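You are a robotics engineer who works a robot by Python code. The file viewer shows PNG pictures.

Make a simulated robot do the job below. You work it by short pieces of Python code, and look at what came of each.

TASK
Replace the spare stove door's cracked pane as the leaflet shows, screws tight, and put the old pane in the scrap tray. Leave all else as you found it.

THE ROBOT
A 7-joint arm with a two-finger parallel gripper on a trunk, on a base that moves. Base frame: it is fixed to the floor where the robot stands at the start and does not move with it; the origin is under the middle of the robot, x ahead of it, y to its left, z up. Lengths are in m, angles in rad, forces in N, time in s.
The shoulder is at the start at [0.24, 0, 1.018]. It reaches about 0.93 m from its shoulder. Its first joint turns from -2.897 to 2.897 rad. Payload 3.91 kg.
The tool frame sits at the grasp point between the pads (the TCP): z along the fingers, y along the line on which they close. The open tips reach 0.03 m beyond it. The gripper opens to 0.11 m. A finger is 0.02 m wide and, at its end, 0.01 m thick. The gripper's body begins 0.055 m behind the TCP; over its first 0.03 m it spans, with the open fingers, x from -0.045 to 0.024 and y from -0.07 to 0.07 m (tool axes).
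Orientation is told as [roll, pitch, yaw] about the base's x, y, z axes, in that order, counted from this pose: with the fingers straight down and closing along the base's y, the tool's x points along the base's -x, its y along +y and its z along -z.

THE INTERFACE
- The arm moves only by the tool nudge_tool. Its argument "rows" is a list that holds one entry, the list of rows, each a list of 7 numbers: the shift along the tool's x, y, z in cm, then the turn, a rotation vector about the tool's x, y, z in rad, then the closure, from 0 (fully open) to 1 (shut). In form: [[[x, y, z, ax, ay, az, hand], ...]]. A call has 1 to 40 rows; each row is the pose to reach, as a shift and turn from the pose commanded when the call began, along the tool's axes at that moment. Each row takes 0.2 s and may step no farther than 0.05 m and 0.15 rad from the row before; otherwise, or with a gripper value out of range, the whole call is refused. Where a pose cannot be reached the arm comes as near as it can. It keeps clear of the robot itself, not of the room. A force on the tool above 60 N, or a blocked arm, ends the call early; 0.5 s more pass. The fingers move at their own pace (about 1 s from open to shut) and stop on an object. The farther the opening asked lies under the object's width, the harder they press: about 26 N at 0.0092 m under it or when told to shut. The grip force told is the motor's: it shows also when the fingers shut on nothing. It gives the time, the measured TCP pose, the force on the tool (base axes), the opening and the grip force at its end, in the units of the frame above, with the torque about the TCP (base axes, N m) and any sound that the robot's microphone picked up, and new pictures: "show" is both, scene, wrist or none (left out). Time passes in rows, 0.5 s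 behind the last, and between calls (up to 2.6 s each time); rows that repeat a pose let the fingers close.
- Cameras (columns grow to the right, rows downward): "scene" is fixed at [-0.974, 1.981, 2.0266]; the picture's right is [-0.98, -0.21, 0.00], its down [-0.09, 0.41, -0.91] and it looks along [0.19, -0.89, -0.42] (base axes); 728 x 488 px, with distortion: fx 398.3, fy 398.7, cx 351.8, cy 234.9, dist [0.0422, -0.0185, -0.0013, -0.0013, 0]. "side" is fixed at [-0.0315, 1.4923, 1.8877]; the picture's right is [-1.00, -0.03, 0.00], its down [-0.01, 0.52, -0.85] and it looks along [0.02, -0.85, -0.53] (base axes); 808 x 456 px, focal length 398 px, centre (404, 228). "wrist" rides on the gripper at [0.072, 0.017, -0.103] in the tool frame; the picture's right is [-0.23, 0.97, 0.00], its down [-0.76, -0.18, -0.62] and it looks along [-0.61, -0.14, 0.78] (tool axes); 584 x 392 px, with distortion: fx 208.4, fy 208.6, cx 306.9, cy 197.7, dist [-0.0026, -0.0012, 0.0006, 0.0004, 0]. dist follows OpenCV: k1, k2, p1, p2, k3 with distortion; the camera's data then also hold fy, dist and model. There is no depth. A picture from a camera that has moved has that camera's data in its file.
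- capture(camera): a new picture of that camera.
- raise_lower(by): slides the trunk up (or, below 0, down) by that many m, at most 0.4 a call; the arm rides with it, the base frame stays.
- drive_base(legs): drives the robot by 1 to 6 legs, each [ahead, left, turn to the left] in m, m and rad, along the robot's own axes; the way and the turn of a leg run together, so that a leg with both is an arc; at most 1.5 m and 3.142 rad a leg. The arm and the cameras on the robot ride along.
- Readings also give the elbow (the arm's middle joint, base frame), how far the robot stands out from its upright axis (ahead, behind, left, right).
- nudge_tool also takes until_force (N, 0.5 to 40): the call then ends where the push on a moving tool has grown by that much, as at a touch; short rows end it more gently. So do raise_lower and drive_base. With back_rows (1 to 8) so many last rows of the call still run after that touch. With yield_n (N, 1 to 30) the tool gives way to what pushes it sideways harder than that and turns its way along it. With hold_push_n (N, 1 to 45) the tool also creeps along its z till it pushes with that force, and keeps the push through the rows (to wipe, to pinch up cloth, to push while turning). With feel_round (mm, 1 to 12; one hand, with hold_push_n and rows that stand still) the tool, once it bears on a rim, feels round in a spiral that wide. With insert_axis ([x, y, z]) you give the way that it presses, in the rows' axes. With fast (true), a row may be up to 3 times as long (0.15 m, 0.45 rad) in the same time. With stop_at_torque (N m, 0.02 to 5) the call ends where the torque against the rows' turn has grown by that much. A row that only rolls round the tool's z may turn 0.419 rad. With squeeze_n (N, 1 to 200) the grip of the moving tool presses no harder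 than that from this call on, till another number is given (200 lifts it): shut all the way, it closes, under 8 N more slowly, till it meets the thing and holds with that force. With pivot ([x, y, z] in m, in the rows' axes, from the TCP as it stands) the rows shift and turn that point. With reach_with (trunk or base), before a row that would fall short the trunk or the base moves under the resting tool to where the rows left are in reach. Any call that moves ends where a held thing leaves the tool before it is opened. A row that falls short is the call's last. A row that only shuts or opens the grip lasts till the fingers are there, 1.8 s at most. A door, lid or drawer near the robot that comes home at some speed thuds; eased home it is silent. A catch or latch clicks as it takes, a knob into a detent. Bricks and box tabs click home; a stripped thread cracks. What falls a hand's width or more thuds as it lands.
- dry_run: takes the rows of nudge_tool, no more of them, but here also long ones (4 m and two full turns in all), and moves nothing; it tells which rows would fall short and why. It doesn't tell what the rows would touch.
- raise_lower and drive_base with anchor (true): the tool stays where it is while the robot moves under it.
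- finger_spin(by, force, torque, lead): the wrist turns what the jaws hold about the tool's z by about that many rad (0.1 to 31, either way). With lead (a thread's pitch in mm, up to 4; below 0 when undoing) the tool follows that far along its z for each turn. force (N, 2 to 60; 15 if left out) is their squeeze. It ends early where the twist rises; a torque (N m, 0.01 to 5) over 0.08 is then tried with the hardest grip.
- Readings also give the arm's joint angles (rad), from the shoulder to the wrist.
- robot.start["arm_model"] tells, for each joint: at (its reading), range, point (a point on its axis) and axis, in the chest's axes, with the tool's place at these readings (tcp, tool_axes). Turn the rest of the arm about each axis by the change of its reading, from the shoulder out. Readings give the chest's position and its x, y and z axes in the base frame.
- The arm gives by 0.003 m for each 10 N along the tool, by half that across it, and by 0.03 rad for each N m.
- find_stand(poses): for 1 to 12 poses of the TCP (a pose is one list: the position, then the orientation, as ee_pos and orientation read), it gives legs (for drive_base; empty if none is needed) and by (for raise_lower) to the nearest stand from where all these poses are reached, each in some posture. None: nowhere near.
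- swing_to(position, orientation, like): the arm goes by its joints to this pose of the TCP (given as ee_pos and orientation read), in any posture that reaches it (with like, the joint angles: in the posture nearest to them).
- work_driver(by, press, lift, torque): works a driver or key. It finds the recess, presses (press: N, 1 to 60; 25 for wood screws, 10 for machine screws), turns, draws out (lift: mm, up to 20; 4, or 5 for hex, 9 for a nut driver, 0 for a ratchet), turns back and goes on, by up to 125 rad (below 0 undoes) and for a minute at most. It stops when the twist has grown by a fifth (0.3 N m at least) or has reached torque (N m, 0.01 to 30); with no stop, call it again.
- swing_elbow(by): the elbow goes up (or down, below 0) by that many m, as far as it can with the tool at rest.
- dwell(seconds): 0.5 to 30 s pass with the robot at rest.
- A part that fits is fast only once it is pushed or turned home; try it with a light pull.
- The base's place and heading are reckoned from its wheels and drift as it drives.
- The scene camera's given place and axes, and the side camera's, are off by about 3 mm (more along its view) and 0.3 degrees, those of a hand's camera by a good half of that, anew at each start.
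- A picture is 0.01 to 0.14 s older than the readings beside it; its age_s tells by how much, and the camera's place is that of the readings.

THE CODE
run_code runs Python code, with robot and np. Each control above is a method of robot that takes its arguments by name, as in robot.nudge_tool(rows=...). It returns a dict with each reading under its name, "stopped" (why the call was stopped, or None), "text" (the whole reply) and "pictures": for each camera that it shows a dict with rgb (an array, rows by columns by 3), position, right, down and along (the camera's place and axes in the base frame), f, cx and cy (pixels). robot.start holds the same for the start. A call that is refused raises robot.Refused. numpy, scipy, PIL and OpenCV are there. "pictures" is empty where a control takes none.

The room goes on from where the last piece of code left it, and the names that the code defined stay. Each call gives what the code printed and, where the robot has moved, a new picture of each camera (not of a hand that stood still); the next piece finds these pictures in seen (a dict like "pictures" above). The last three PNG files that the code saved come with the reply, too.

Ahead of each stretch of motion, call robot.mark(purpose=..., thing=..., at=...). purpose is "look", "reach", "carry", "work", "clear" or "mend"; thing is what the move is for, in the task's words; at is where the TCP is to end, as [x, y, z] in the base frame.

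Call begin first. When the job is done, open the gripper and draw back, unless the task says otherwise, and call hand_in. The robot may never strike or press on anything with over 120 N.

Request:
begin()

```text
The code runs in /workdir/runs/start0.
time_s: 0.0
ee_pos: [0.5344, -0.399, 1.0799]
orientation: [-0.001, -0.002, 0.0]
force: [0.4, -0.2, 0.4]
ft_torque: [-0.01, -0.01, -0.02]
grip_width: 0.1101
gripper_force: 0.1
joint angles: [1.735, 1.822, -1.121, 1.555, 1.841, -2.011, -0.061]
elbow: [0.217, -0.3461, 1.1228]
trunk travel left (down, up): [-0.533, 0.149]
robot x, y, heading: [-0.0047, -0.0047, -0.003]
stands out: [0.579, 0.34, 0.34, 0.469]
chest position: [0.1401, 0.0008, 1.0169]
chest axes: [[1.0, 0.0, 0.0], [0.0, 1.0, 0.0], [0.0, 0.0, 1.0]]
at 0 s; pictures: scene, wrist, side
```

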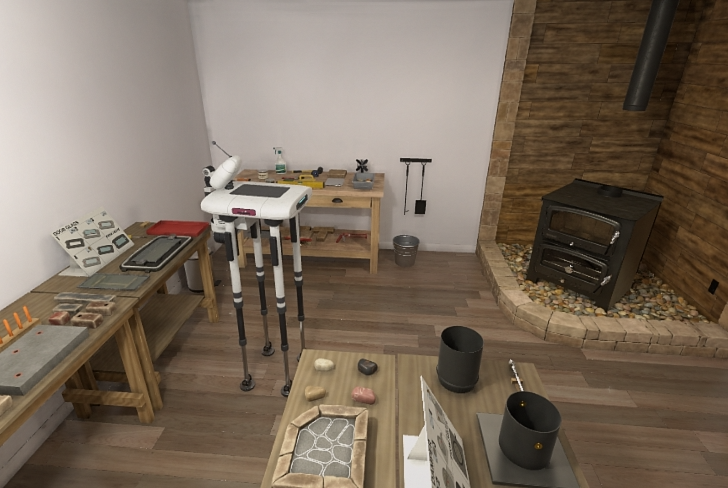

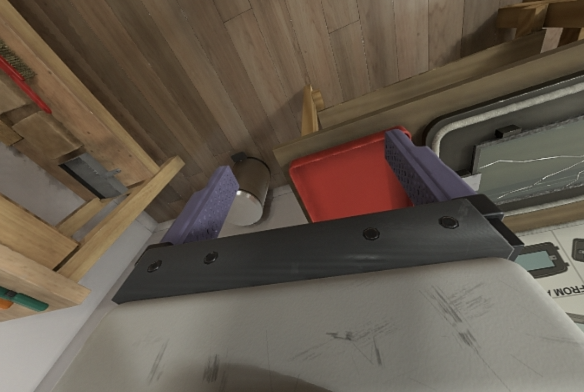

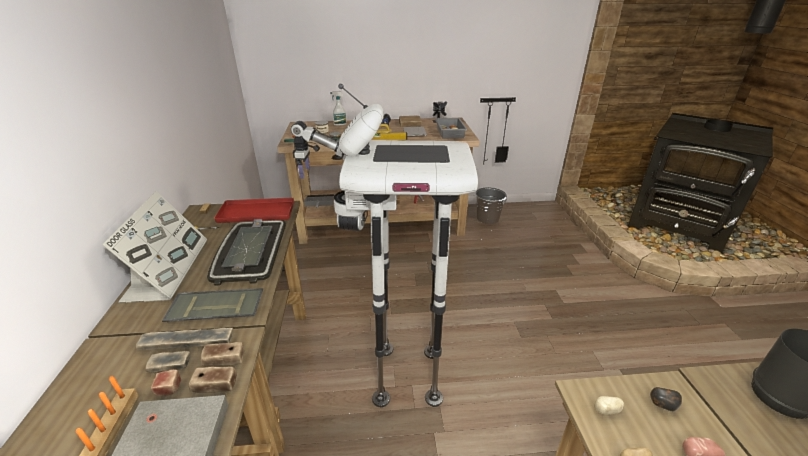

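```python
from PIL import Image
import cv2
print(robot.start.keys())
print(robot.start['arm_model'])
print(robot.start['text'])
P=robot.start['pictures']
for k,v in P.items():
    print(k,{a:(b if a!='rgb' else b.shape) for a,b in v.items()})
def crop(pic,box,s,name):
    im=Image.fromarray(pic['rgb']).crop(box)
    im=im.resize((int(im.width*s),int(im.height*s)),Image.BICUBIC); im.save(name)
crop(P['side'],(90,180,320,340),5,'a.png')
crop(P['scene'],(30,190,230,320),5,'b.png')
crop(P['wrist'],(380,60,584,330),4,'c.png')
```

```text
dict_keys(['stopped', 'text', 'time_s', 'ee_pos', 'orientation', 'force', 'ft_torque', 'grip_width', 'gripper_force', 'joint angles', 'elbow', 'trunk travel left (down, up)', 'robot x, y, heading', 'stands out', 'chest position', 'chest axes', 'pictures', 'arm_model'])
{'at': [1.73521, 1.82247, -1.11963, 1.55509, 1.84167, -2.0101, -0.06039], 'range': [[-2.86234, 2.86234], [-1.15192, 2.16421], [-2.56563, 2.56563], [0.03491, 2.56563], [-2.86234, 2.86234], [-2.00713, 2.00713], [-3.00197, 3.00197]], 'point': [[0.1, 0.0, 0.1], [0.1, 0.0, 0.0], [0.0829, -0.1032, 0.0269], [0.0749, -0.3454, 0.1045], [0.1728, -0.3854, 0.1622], [0.3939, -0.3989, 0.2665], [0.3939, -0.399, 0.1965]], 'axis': [[0.0, 0.0, -1.0], [-0.9865, 0.1637, 0.0], [-0.1585, -0.9554, 0.249], [-0.3934, 0.2924, 0.8716], [0.903, -0.0552, 0.4261], [-0.0611, -0.9981, 0.0002], [0.0009, -0.0003, -1.0]], 'slides': [False, False, False, False, False, False, False], 'tcp': [0.394, -0.399, 0.0615], 'tool_axes': [[-1.0, 0.0007, -0.0009], [0.0007, 1.0, -0.0003], [0.0009, -0.0003, -1.0]]}
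time_s: 0.0
ee_pos: [0.5344, -0.399, 1.0799]
orientation: [-0.001, -0.002, 0.0]
force: [0.4, -0.2, 0.4]
ft_torque: [-0.01, -0.01, -0.02]
grip_width: 0.1101
gripper_force: 0.1
joint angles: [1.735, 1.822, -1.121, 1.555, 1.841, -2.011, -0.061]
elbow: [0.217, -0.3461, 1.1228]
trunk travel left (down, up): [-0.533, 0.149]
robot x, y, heading: [-0.0047, -0.0047, -0.003]
stands out: [0.579, 0.34, 0.34, 0.469]
chest position: [0.1401, 0.0008, 1.0169]
chest axes: [[1.0, 0.0, 0.0], [0.0, 1.0, 0.0], [0.0, 0.0, 1.0]]
scene {'position': array([-0.974 ,  1.981 ,  2.0266]), 'right': array([-0.9776, -0.2107,  0.    ]), 'down': array([-0.0879,  0.4077, -0.9089]), 'along': array([ 0.1915, -0.8885, -0.4171]), 'f': 398.3, 'cx': 351.8, 'cy': 234.9, 'fy': 398.7, 'dist': array([ 0.0422, -0.0185, -0.0013, -0.0013,  0.    ]), 'model': 'radial', 'age_s': 0.02, 'rgb': (488, 728, 3)}
wrist {'position': array([ 0.4608, -0.3816,  1.1824]), 'right': array([2.278e-01, 9.737e-01, 4.000e-04]), 'down': array([ 0.7608, -0.1782,  0.6241]), 'along': array([ 0.6077, -0.1419, -0.7814]), 'f': 208.4, 'cx': 306.9, 'cy': 197.7, 'fy': 208.6, 'dist': array([-0.0026, -0.0012,  0.0006,  0.0004,  0.    ]), 'model': 'radial', 'age_s': 0.038, 'rgb': (392, 584, 3)}
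side {'position': array([-0.0315,  1.4923,  1.8877]), 'right': array([-0.9996, -0.0284,  0.    ]), 'down': array([-0.0149,  0.5248, -0.8511]), 'along': array([ 0.0241, -0.8508, -0.525 ]), 'f': 397.7, 'cx': 404.0, 'cy': 228.0, 'age_s': 0.02, 'rgb': (456, 808, 3)}
at 0 s; pictures: a.png, b.png, c.png
```

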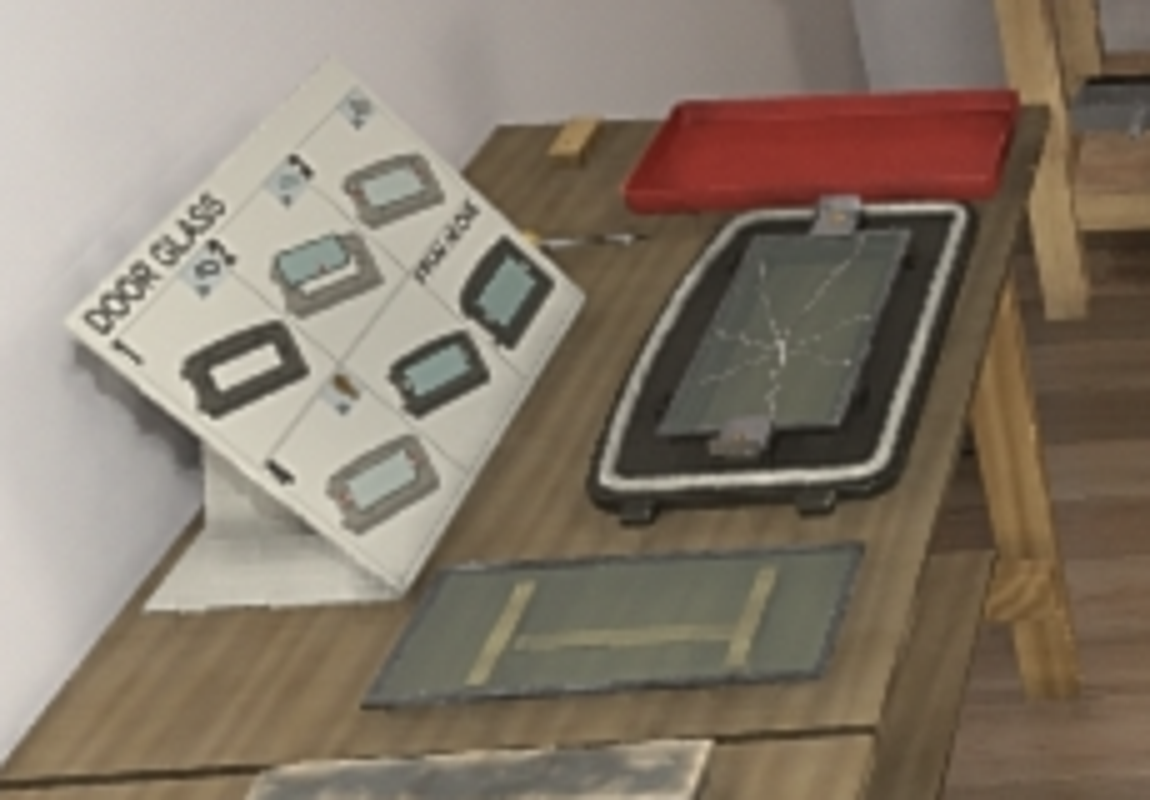

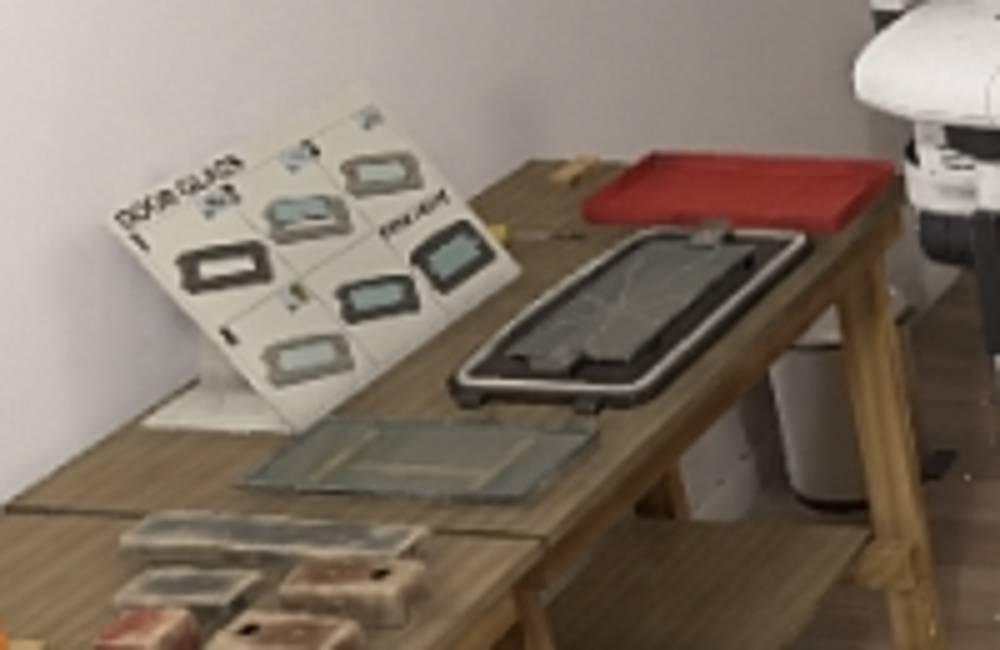

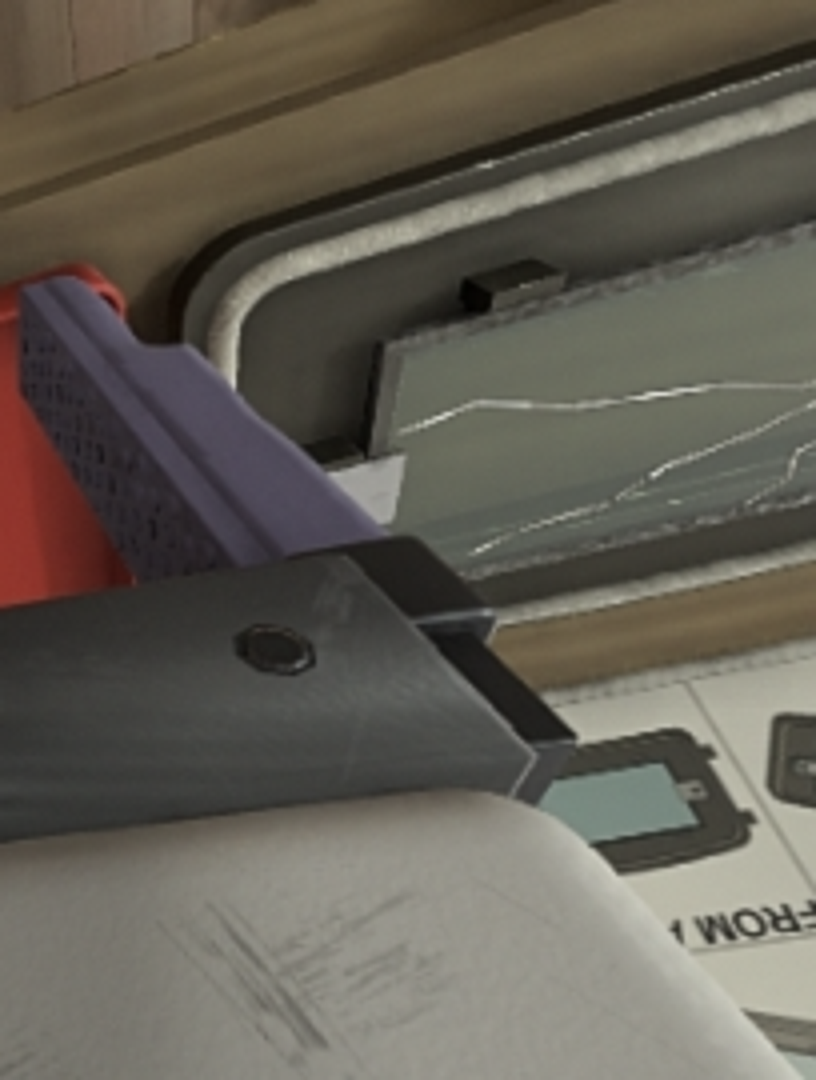

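```python
from scipy.spatial.transform import Rotation as Rot
def Kd(p):
    K=np.array([[p['f'],0,p['cx']],[0,p.get('fy',p['f']),p['cy']],[0,0,1.]])
    return K,np.array(p.get('dist',np.zeros(5)),float)
def camR(p): return np.array([p['right'],p['down'],p['along']],float)
def ray(p,uv):
    K,d=Kd(p)
    n=cv2.undistortPoints(np.array([[uv]],float),K,d)[0,0]
    v=camR(p).T@np.array([n[0],n[1],1.]); return np.array(p['position'],float),v/np.linalg.norm(v)
def proj(p,X):
    K,d=Kd(p); X=np.atleast_2d(np.array(X,float))
    Xc=(X-p['position'])@camR(p).T
    return cv2.projectPoints(Xc,np.zeros(3),np.zeros(3),K,d)[0][:,0]
def onz(p,uv,z):
    o,v=ray(p,uv); return o+v*(z-o[2])/v[2]
def tri(*obs):
    A=np.zeros((3,3));b=np.zeros(3)
    rs=[ray(p,uv) for p,uv in obs]
    for o,v in rs:
        M=np.eye(3)-np.outer(v,v);A+=M;b+=M@o
    X=np.linalg.solve(A,b)
    return X,[float(np.linalg.norm(np.cross(X-o,v))) for o,v in rs]
np.set_printoptions(precision=4,suppress=True)
sd=lambda x,y:(90+x/5-.5,180+y/5-.5)
sc=lambda x,y:(30+x/5-.5,190+y/5-.5)
wr=lambda x,y:(380+x/4-.5,60+y/4-.5)
pts={'leafTL':((66,322),(105,215)),'leafTR':((332,58),(365,85)),'leafBR':((587,295),(523,270)),'leafBL':((403,596),(295,430)),
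'np1':((362,708),(240,487)),'np2':((440,568),(330,418)),'np3':((865,545),(600,430)),'np4':((822,678),(527,500)),
'clipL':((738,438),(555,358)),'clipR':((838,214),(710,235)),'trayFL':((622,190),(582,205)),'trayFR':((680,102),(655,153)),'trayNR':((1018,92),(897,163)),
'tableFR':((497,127),(527,160)),'drvtip':((650,238),(588,238)),'drvneck':((535,240),(510,235)),'block':((575,135),(575,168)),'oldFL':((660,432),(505,357)),'oldNL':((840,428),(630,360)),'oldNR':((908,230),(757,247))}
for k,(a,b) in pts.items(): print(k,*tri((P['side'],sd(*a)),(P['scene'],sc(*b))))
print(tri((P['side'],sd(908,230)),(P['wrist'],wr(383,343))))
```

```text
leafTL [1.0597 0.3569 1.1088] [0.005664274263873064, 0.005664274263873129]
leafTR [ 1.1259 -0.0829  1.095 ] [0.0037116002088415302, 0.0037116002088416642]
leafBR [ 0.9551 -0.0757  0.8492] [0.004075757952320898, 0.004075757952320519]
leafBL [0.8896 0.3672 0.8662] [0.0045160028721165, 0.004516002872116217]
np1 [0.8622 0.4748 0.8592] [0.0065440185090960305, 0.006544018509095966]
np2 [0.8854 0.3251 0.858 ] [0.004770994930849238, 0.00477099493084924]
np3 [0.5576 0.2993 0.8671] [0.004485657485979875, 0.004485657485979651]
np4 [0.5424 0.4391 0.8623] [0.005954026674038073, 0.005954026674037946]
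clipL [0.7008 0.1828 0.8811] [0.004770705912004144, 0.004770705912004209]
clipR [ 0.7451 -0.1818  0.8763] [0.0010431392001360707, 0.0010431392001360737]
trayFL [ 0.9932 -0.2478  0.8652] [0.004336313886995835, 0.0043363138869956875]
trayFR [ 1.0089 -0.4322  0.8693] [0.003461993139382242, 0.0034619931393823863]
trayNR [ 0.6473 -0.4836  0.8627] [0.005467448882503692, 0.005467448882503814]
tableFR [ 1.2016 -0.3989  0.8536] [0.004025233708058919, 0.004025233708059136]
drvtip [ 0.9417 -0.1855  0.8469] [0.004750894781767426, 0.004750894781767329]
drvneck [ 1.0552 -0.1767  0.846 ] [0.0030331552460438195, 0.0030331552460436902]
block [ 1.1027 -0.3756  0.8585] [0.00470188386542109, 0.004701883865421229]
oldFL [0.7737 0.1742 0.874 ] [0.0004364765729214997, 0.0004364765729215079]
oldNL [0.6287 0.1498 0.8686] [0.005123627520627553, 0.00512362752062741]
oldNR [ 0.6748 -0.1767  0.865 ] [0.00362488583328144, 0.003624885833281627]
(array([ 0.6629, -0.1526,  0.8736]), [0.00391017017903549, 0.0039101701790354255])
at 0 s; pictures: none, as the robot has not moved
```

```python
def cap(cam,n=1):
    acc=None
    for i in range(n):
        r=robot.capture(camera=cam); p=r['pictures'][cam]
        acc=p['rgb'].astype(float) if acc is None else acc+p['rgb']
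    p=dict(p); p['rgb']=np.clip(acc/n+.5,0,255).astype(np.uint8); return p
S0=cap('side',6); C0=cap('scene',6); W0=cap('wrist',3)
def rect(p,O,U,V,w,h,interp=cv2.INTER_CUBIC):
    O,U,V=map(lambda a:np.array(a,float),(O,U,V))
    u,v=np.meshgrid((np.arange(w)+.5)/w,(np.arange(h)+.5)/h)
    X=(O+u[...,None]*U+v[...,None]*V).reshape(-1,3)
    Xc=(X-p['position'])@camR(p).T
    K,d=Kd(p); x=Xc[:,0]/Xc[:,2]; y=Xc[:,1]/Xc[:,2]; r2=x*x+y*y
    g=1+d[0]*r2+d[1]*r2*r2+d[4]*r2**3
    xd=x*g+2*d[2]*x*y+d[3]*(r2+2*x*x); yd=y*g+d[2]*(r2+2*y*y)+2*d[3]*x*y
    mx=K[0,0]*xd+K[0,2]; my=K[1,1]*yd+K[1,2]
    bad=(Xc[:,2]<=0)|(r2>6); mx[bad]=-9; my[bad]=-9
    return cv2.remap(p['rgb'],mx.reshape(h,w).astype(np.float32),my.reshape(h,w).astype(np.float32),interp)
src=np.float32([sd(66,322),sd(332,58),sd(587,295),sd(403,596)]); dst=np.float32([[0,0],[1200,0],[1200,810],[0,810]])
Image.fromarray(cv2.warpPerspective(S0['rgb'],cv2.getPerspectiveTransform(src,dst),(1200,810),flags=cv2.INTER_LANCZOS4)).save('a.png')
Image.fromarray(rect(S0,[1.25,0.6,0.86],[0,-1.2,0],[-0.8,0,0],1200,800)).save('b.png')
crop(S0,(270,70,490,250),5,'c.png')
```

```text
at 0 s; pictures: a.png, b.png, c.png
```

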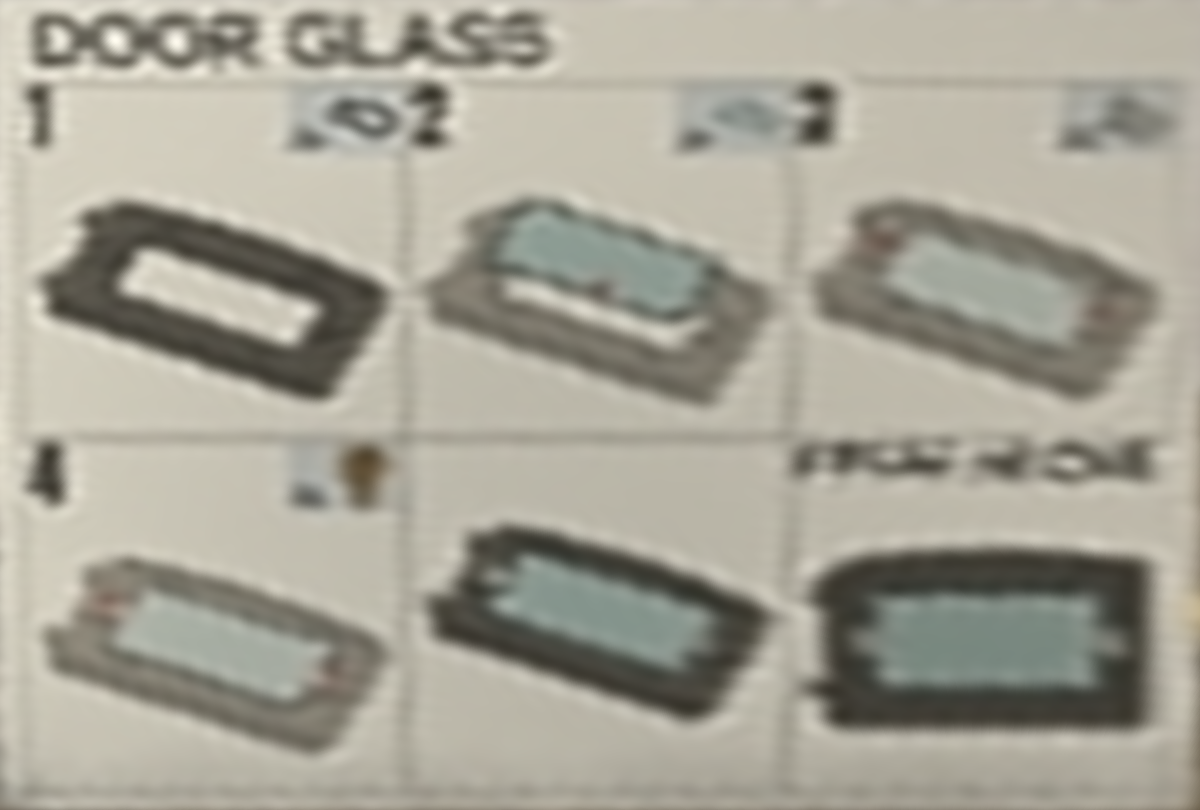

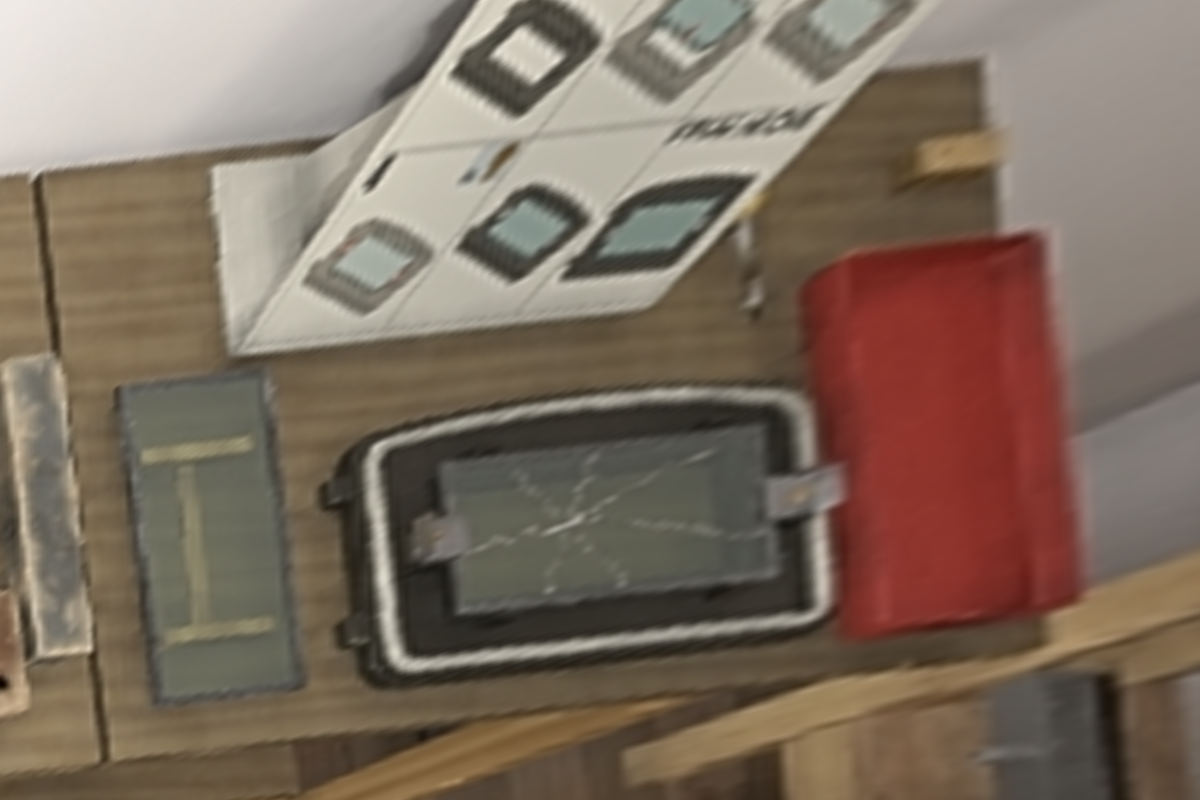

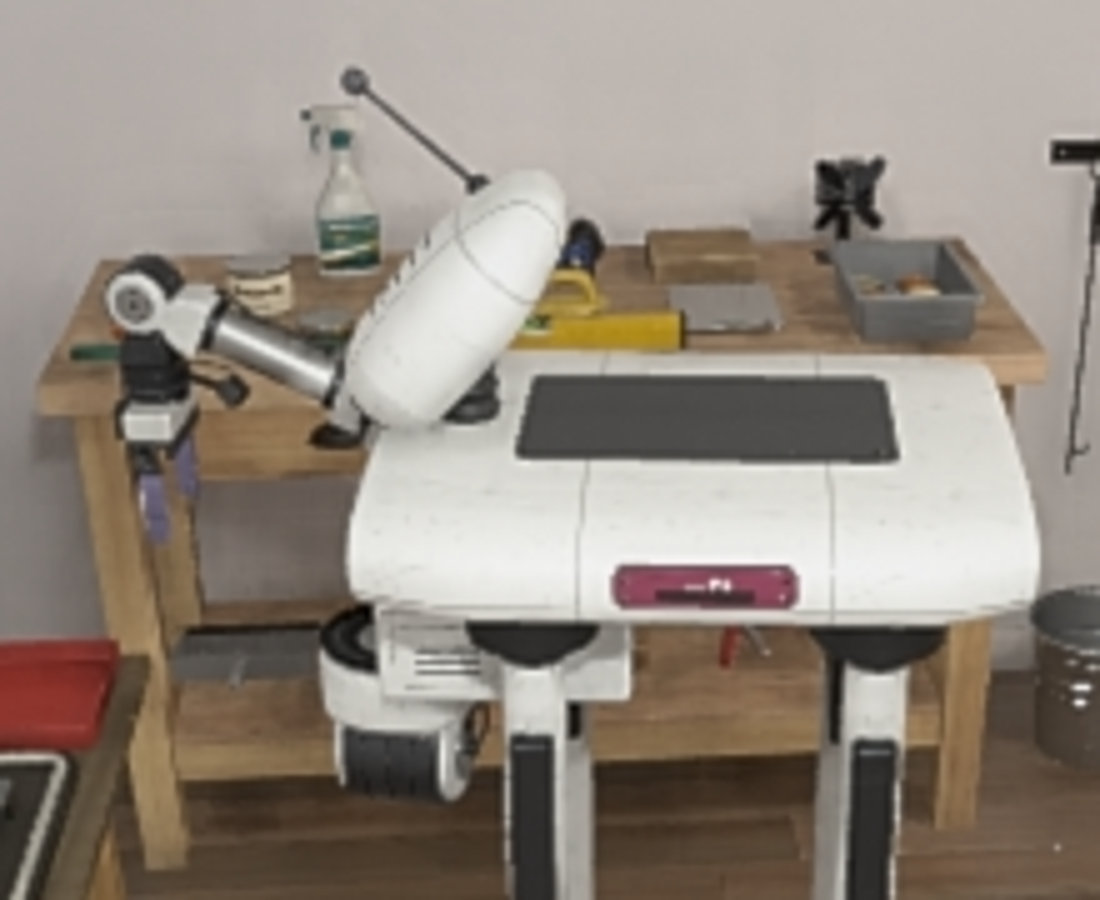

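```python
from scipy.spatial.transform import Slerp
R0=np.diag([-1.,1,-1])
def o2R(o): return Rot.from_euler('xyz',o).as_matrix()@R0
def R2o(R): return Rot.from_matrix(R@R0.T).as_euler('xyz')
class St: pass
st=St(); st.last=robot.start; st.p=np.array(robot.start['ee_pos'],float); st.R=o2R(robot.start['orientation']); st.h=0.
def brief(r):
    print(' | '.join(f"{k}: {r[k]}" for k in ['time_s','stopped','ee_pos','orientation','force','ft_torque','grip_width','gripper_force','joint angles','elbow','chest position'] if k in r))
    known={'time_s','stopped','ee_pos','orientation','force','ft_torque','grip_width','gripper_force','joint angles','elbow','text','pictures','trunk travel left (down, up)','robot x, y, heading','stands out','chest position','chest axes'}
    for k in r:
        if k not in known: print('  ',k,':',r[k])
def sync(r):
    st.last=r; st.p=np.array(r['ee_pos'],float); st.R=o2R(r['orientation'])
def torows(poses):
    rows=[]
    for p,R,h in poses:
        d=st.R.T@(p-st.p)*100; rv=Rot.from_matrix(st.R.T@R).as_rotvec()
        rows.append([*map(float,d),*map(float,rv),float(np.clip(h,0,1))])
    return rows
def path(wps,step=0.035,astep=0.12):
    # wps: (p,R,h[,step]) ; None keeps
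    p0,Ra,h0=st.p,st.R,st.h; out=[]
    for w in wps:
        p=p0 if w[0] is None else np.array(w[0],float); R=Ra if w[1] is None else w[1]; h=h0 if w[2] is None else w[2]
        s=w[3] if len(w)>3 else step
        rv=Rot.from_matrix(Ra.T@R).as_rotvec()
        n=max(1,int(np.ceil(max(np.linalg.norm(p-p0)/s,np.linalg.norm(rv)/astep)-1e-6)))
        for i in range(1,n+1):
            t=i/n; out.append((p0+(p-p0)*t,Ra@Rot.from_rotvec(rv*t).as_matrix(),h0+(h-h0)*t))
        p0,Ra,h0=p,R,h
    return out
def run(poses,quiet=False,**kw):
    r=None
    for i in range(0,len(poses),40):
        ch=poses[i:i+40]
        r=robot.nudge_tool(rows=[torows(ch)],**kw); st.last=r
        if r['stopped'] or any(k in kw for k in('yield_n','hold_push_n')) or np.linalg.norm(np.array(r['ee_pos'])-ch[-1][0])>0.012:
            sync(r); st.h=ch[-1][2]; break
        st.p,st.R,st.h=ch[-1]
    if not quiet: brief(r)
    return r
def go(wps,step=0.035,astep=0.12,**kw): return run(path(wps,step,astep),**kw)
def dry(wps,step=0.08,astep=0.3):
    r=robot.dry_run(rows=[torows(path(wps,step,astep))]); print(r['text']); return r
def hw(w): return 1-w/0.11
AM=robot.start['arm_model']
def fk(q,chest=None,axes=None,allpts=False):
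    chest=np.array(st.last['chest position'] if chest is None else chest); A=np.array(st.last['chest axes'] if axes is None else axes).T
    R=np.eye(3);t=np.zeros(3);pts=[]
    for i in range(7):
        a=np.array(AM['axis'][i]);a=a/np.linalg.norm(a);c=np.array(AM['point'][i])
        pts.append(chest+A@(R@c+t))
        Ri=Rot.from_rotvec(a*(q[i]-AM['at'][i])).as_matrix()
        t=t+R@(c-Ri@c);R=R@Ri
    p=chest+A@(R@np.array(AM['tcp'])+t); Rt=A@R@np.array(AM['tool_axes']).T
    return (p,Rt,np.array(pts)) if allpts else (p,Rt)
print(fk(robot.start['joint angles'],allpts=True))
dry([([0.76,-0.17,1.0],o2R([0,-0.42,0.2]),0)])
```

```text
(array([ 0.5339, -0.3984,  1.0778]), array([[-1.    ,  0.0006, -0.0012],
       [ 0.0006,  1.    , -0.0001],
       [ 0.0012, -0.0001, -1.    ]]), array([[ 0.2401,  0.0008,  1.1169],
       [ 0.2401,  0.0008,  1.0169],
       [ 0.223 , -0.1024,  1.0438],
       [ 0.2151, -0.3447,  1.1212],
       [ 0.313 , -0.3847,  1.1787],
       [ 0.5343, -0.3984,  1.2828],
       [ 0.5341, -0.3984,  1.2128]]))
every row is in reach
at 0 s; pictures: scene, wrist, side
```

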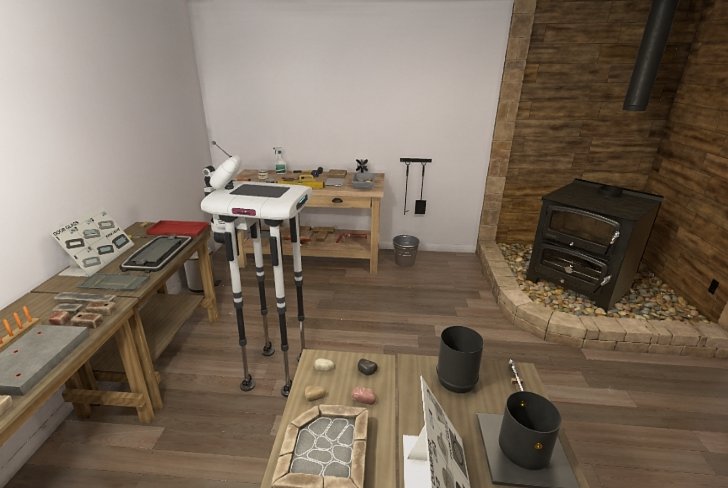

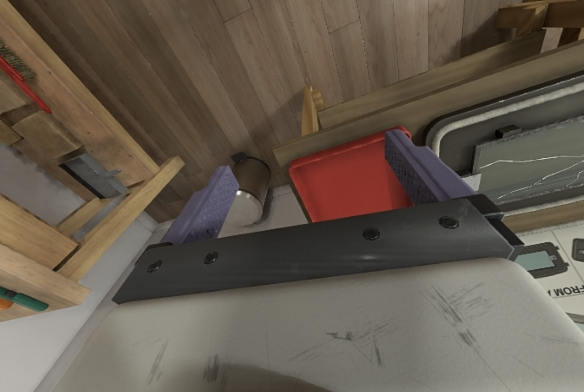

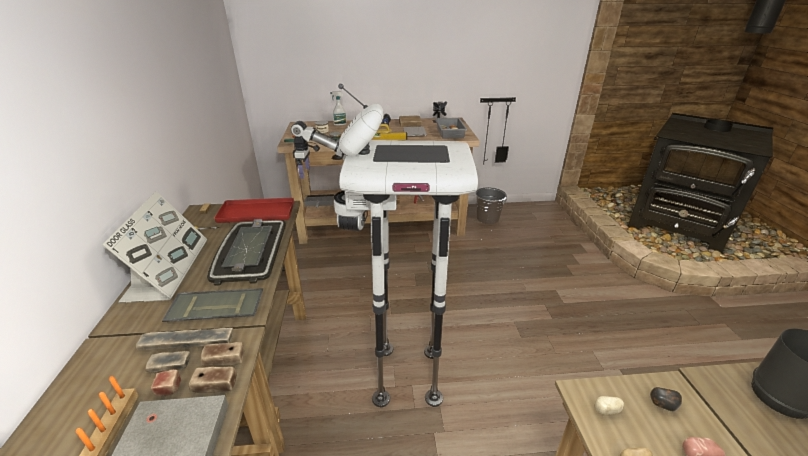

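```python
robot.mark(purpose='look',thing='clip, screw and screwdriver',at=[0.76,-0.17,0.98])
r=go([([0.76,-0.17,0.98],o2R([0,-0.48,0.2]),0)])
W1=cap('wrist',4)
def full(p,name,s=2.5,rot=True):
    im=Image.fromarray(p['rgb']); im=im.resize((int(im.width*s),int(im.height*s)),Image.BICUBIC)
    (im.rotate(180) if rot else im).save(name)
full(W1,'a.png')
```

```text
time_s: 2.5 | stopped: None | ee_pos: [0.761, -0.1706, 0.981] | orientation: [-0.001, -0.478, 0.198] | force: [-0.2, 0.2, 0.3] | ft_torque: [-0.02, 0.0, 0.02] | grip_width: 0.1101 | gripper_force: 0.2 | joint angles: [1.354, 1.71, -1.304, 1.854, 1.623, -1.332, 0.344] | elbow: [0.3483, -0.3386, 1.0782] | chest position: [0.1399, 0.0007, 1.0169]
   joints allow a turn about the tool's z of : [2.618, -3.316]
at 2 s; pictures: scene, wrist, side, a.png
```

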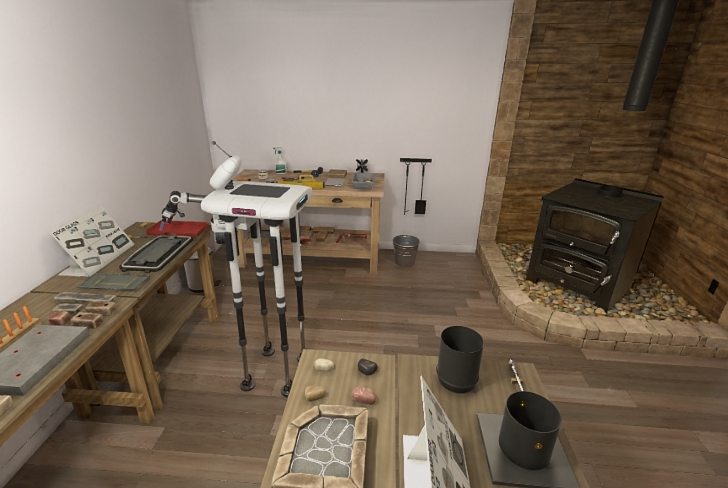

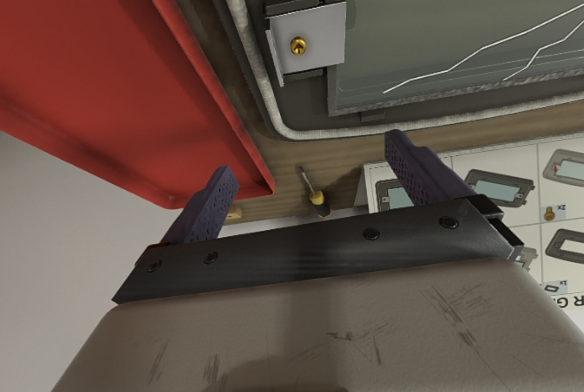

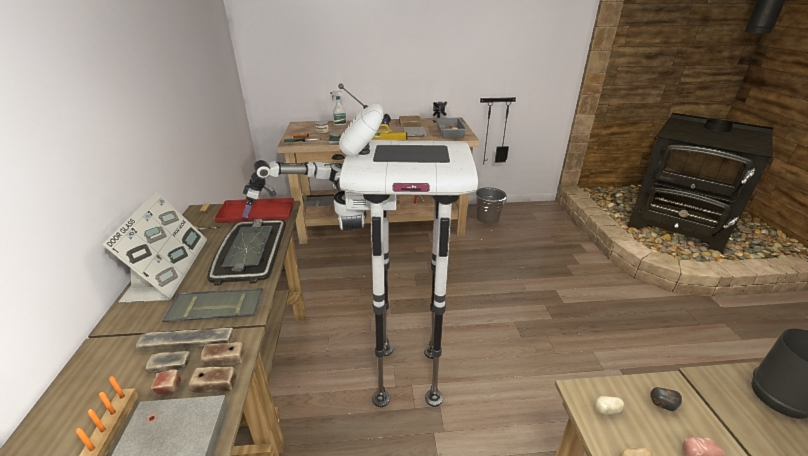

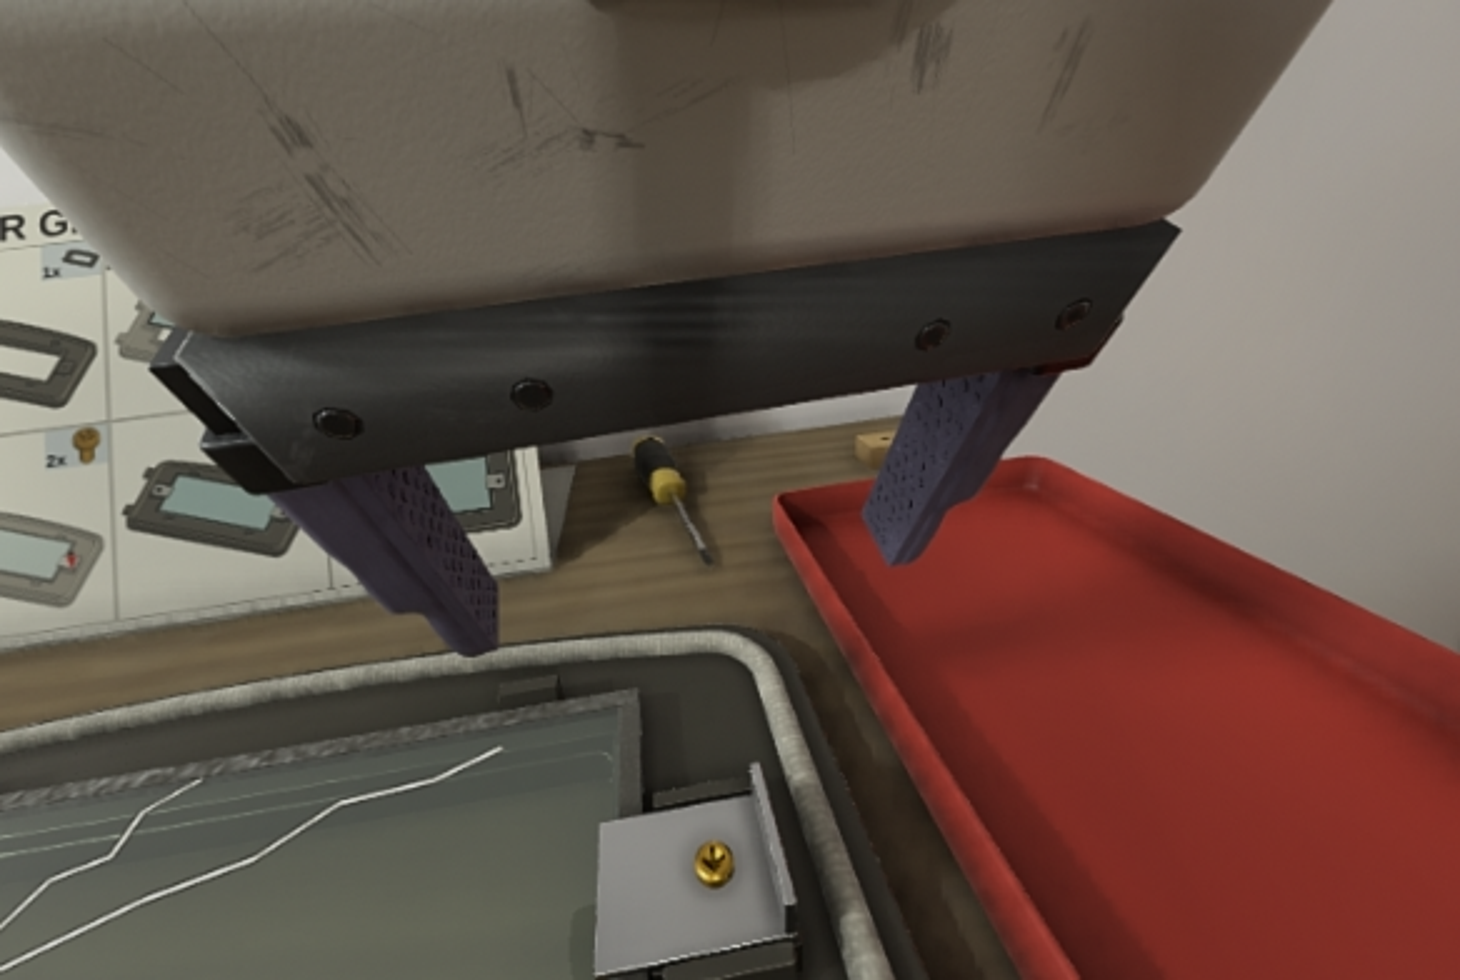

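```python
from PIL import ImageDraw
def zoom(p,box,s,name,rot=False,grid=10,marks=None):
    im=Image.fromarray(p['rgb']).crop(box); im=im.resize((int(im.width*s),int(im.height*s)),Image.BICUBIC)
    d=ImageDraw.Draw(im)
    for x in range((box[0]//grid+1)*grid,box[2],grid):
        X=(x-box[0]+.5)*s; d.line([X,0,X,8],fill='yellow'); d.text((X+2,8),str(x),fill='yellow')
    for y in range((box[1]//grid+1)*grid,box[3],grid):
        Y=(y-box[1]+.5)*s; d.line([0,Y,8,Y],fill='yellow'); d.text((10,Y-4),str(y),fill='yellow')
    if marks is not None:
        for u,v in marks:
            X=(u-box[0]+.5)*s;Y=(v-box[1]+.5)*s; d.line([X-4,Y,X+4,Y],fill='cyan'); d.line([X,Y-4,X,Y+4],fill='cyan')
    im.save(name)
    return lambda x,y:(box[0]+x/s-.5,box[1]+y/s-.5)
def gam(p,g=0.6):
    q=dict(p); q['rgb']=(255*(p['rgb']/255.)**g).astype(np.uint8); return q
za=zoom(gam(W1),(230,0,410,150),7,'a.png')
zb=zoom(gam(W1),(215,150,375,230),8,'b.png')
zc=zoom(gam(W0),(420,70,584,220),7,'c.png')
```

```text
at 2 s; pictures: a.png, b.png, c.png
```

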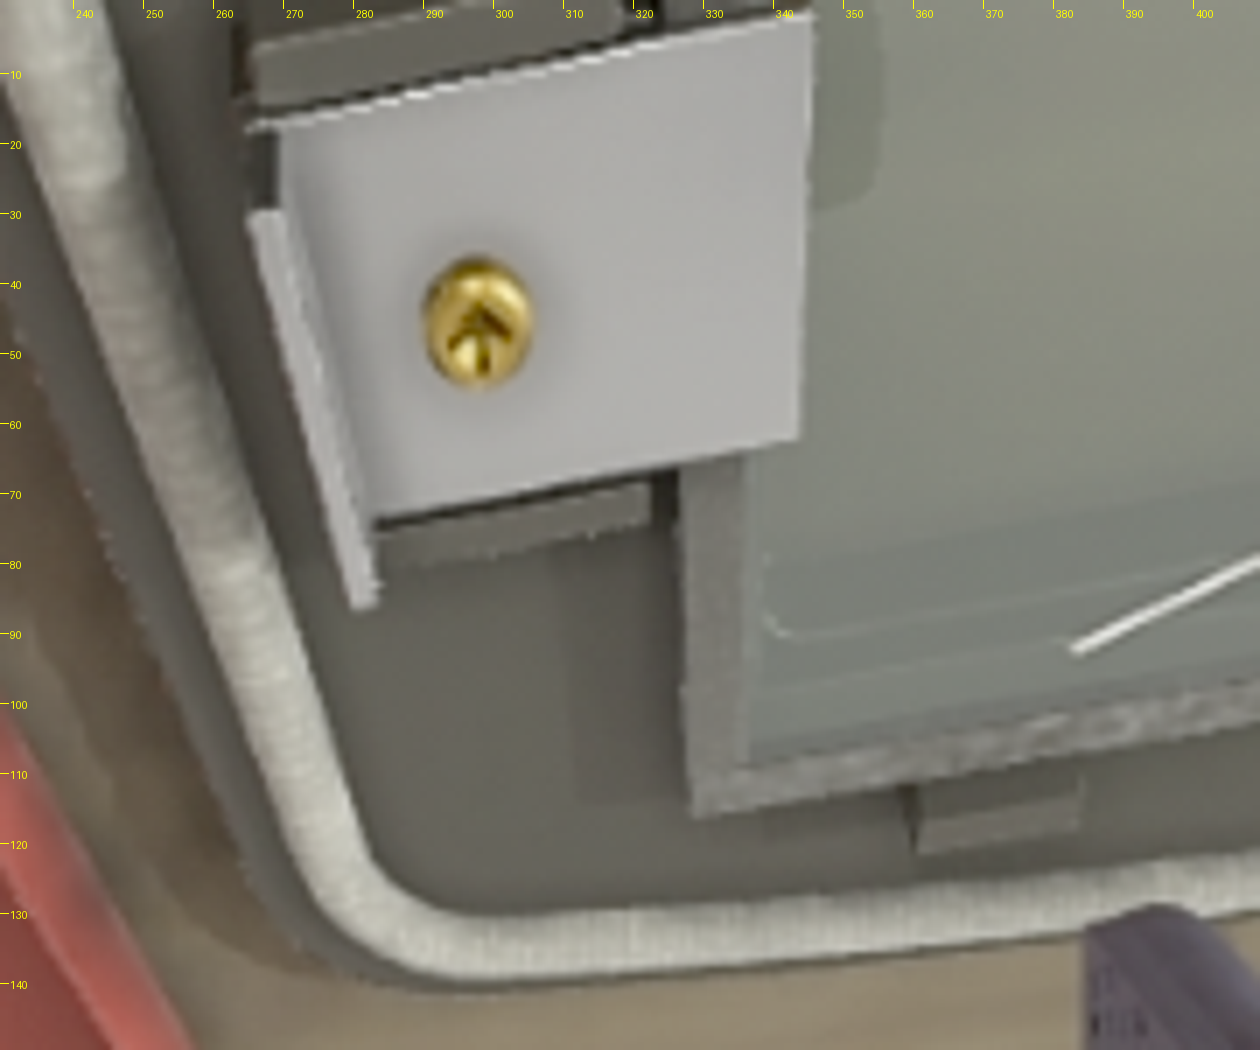

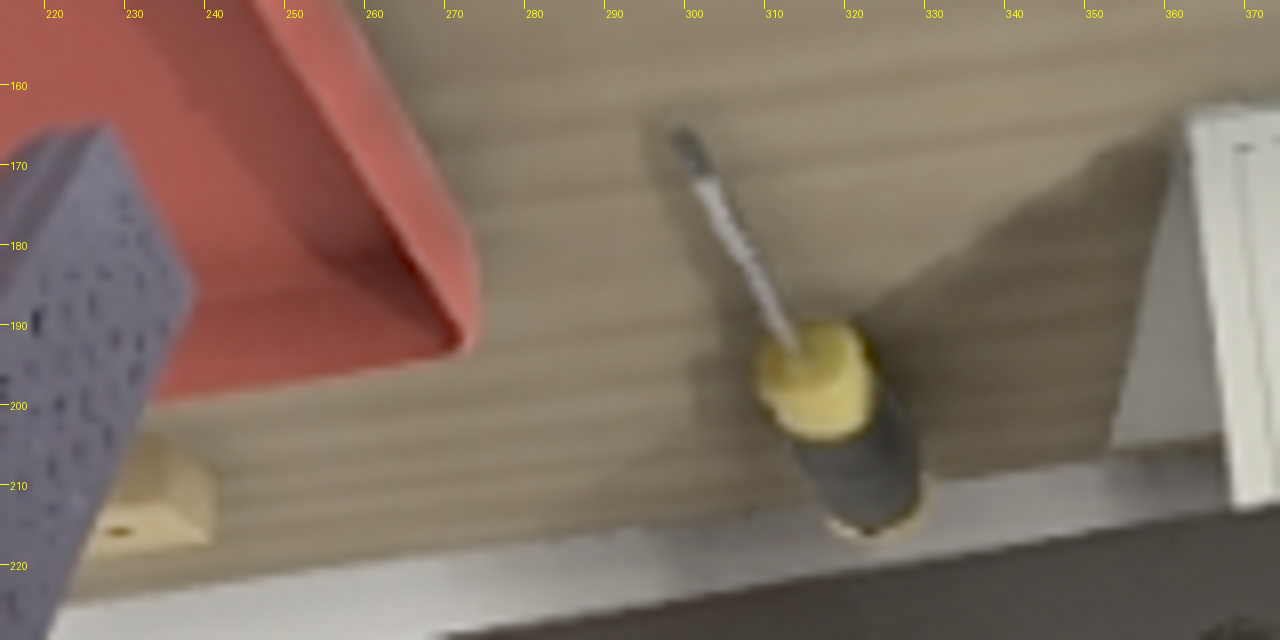

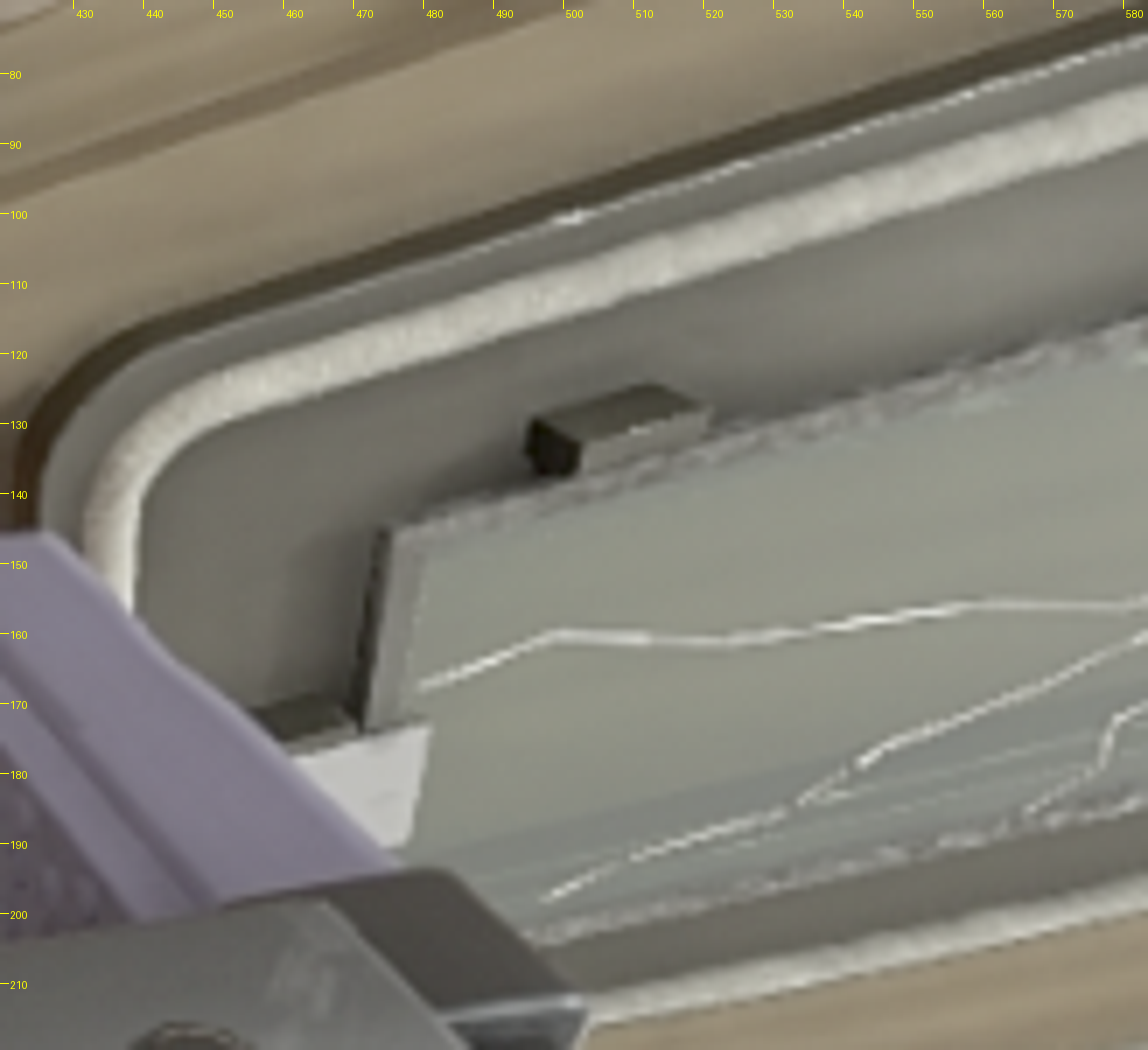

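```python
print('clip near inner corner',tri((W1,za(812,15)),(W0,zc(430,725))))
print('clip far inner corner',tri((W1,za(800,438)),(W0,zc(408,843))))
print('crack end',tri((W1,za(1072,650)),(W0,zc(541,900))))
z=0.872
for n,p,uv in [('paneFR',W1,za(693,817)),('paneNR',W0,zc(392,528)),('screw',W1,za(480,325)),('clipNO',W1,za(248,125)),('clipFO',W1,za(372,520)),('clipNI',W1,za(812,15)),('clipFI',W1,za(800,438)),('tabN',W1,za(250,215)),('tabF',W1,za(355,608)),('lugF1',W1,za(918,853)),('lugF2',W1,za(1082,828)),('paneNedge',W0,zc(1140,315)),('paneFedge',W1,za(1255,722))]:
    print(n,onz(p,uv,z))
for n,uv,z in [('tip',zb(680,128),0.85),('neck',zb(797,352),0.855),('end',zb(878,500),0.857),('tablefar',zb(1000,475),0.842),('tablefar2',zb(200,585),0.842)]: print(n,onz(W1,uv,z))
Image.fromarray(rect(gam(W1),[0.95,0.25,0.872],[0,-0.55,0],[-0.4,0,0],1100,800)).save('a.png')
Image.fromarray(rect(gam(W0),[0.95,0.25,0.872],[0,-0.55,0],[-0.4,0,0],1100,800)).save('b.png')
zs=zoom(gam(S0),(155,205,300,330),9,'c.png')
```

```text
clip near inner corner (array([ 0.7127, -0.1352,  0.8785]), [0.00035914374936778725, 0.00035914374936771304])
clip far inner corner (array([ 0.7502, -0.1306,  0.8784]), [4.199374532067579e-06, 4.199374531908167e-06])
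crack end (array([ 0.7814, -0.089 ,  0.8767]), [0.0005031344513534753, 0.0005031344513534588])
paneFR [ 0.8102 -0.1362  0.872 ]
paneNR [ 0.6587 -0.1528  0.872 ]
screw [ 0.74  -0.165  0.872]
clipNO [ 0.7213 -0.1858  0.872 ]
clipFO [ 0.7604 -0.1786  0.872 ]
clipNI [ 0.7157 -0.1338  0.872 ]
clipFI [ 0.7544 -0.1288  0.872 ]
tabN [ 0.7286 -0.187   0.872 ]
tabF [ 0.7716 -0.182   0.872 ]
lugF1 [ 0.8214 -0.0995  0.872 ]
lugF2 [ 0.819 -0.074  0.872]
paneNedge [ 0.6424 -0.0125  0.872 ]
paneFedge [ 0.8008 -0.0544  0.872 ]
tip [ 0.9309 -0.1692  0.85  ]
neck [ 1.0303 -0.1435  0.855 ]
end [ 1.14   -0.1152  0.857 ]
tablefar [ 1.1688 -0.0698  0.842 ]
tablefar2 [ 1.198  -0.3448  0.842 ]
at 2 s; pictures: a.png, b.png, c.png
```

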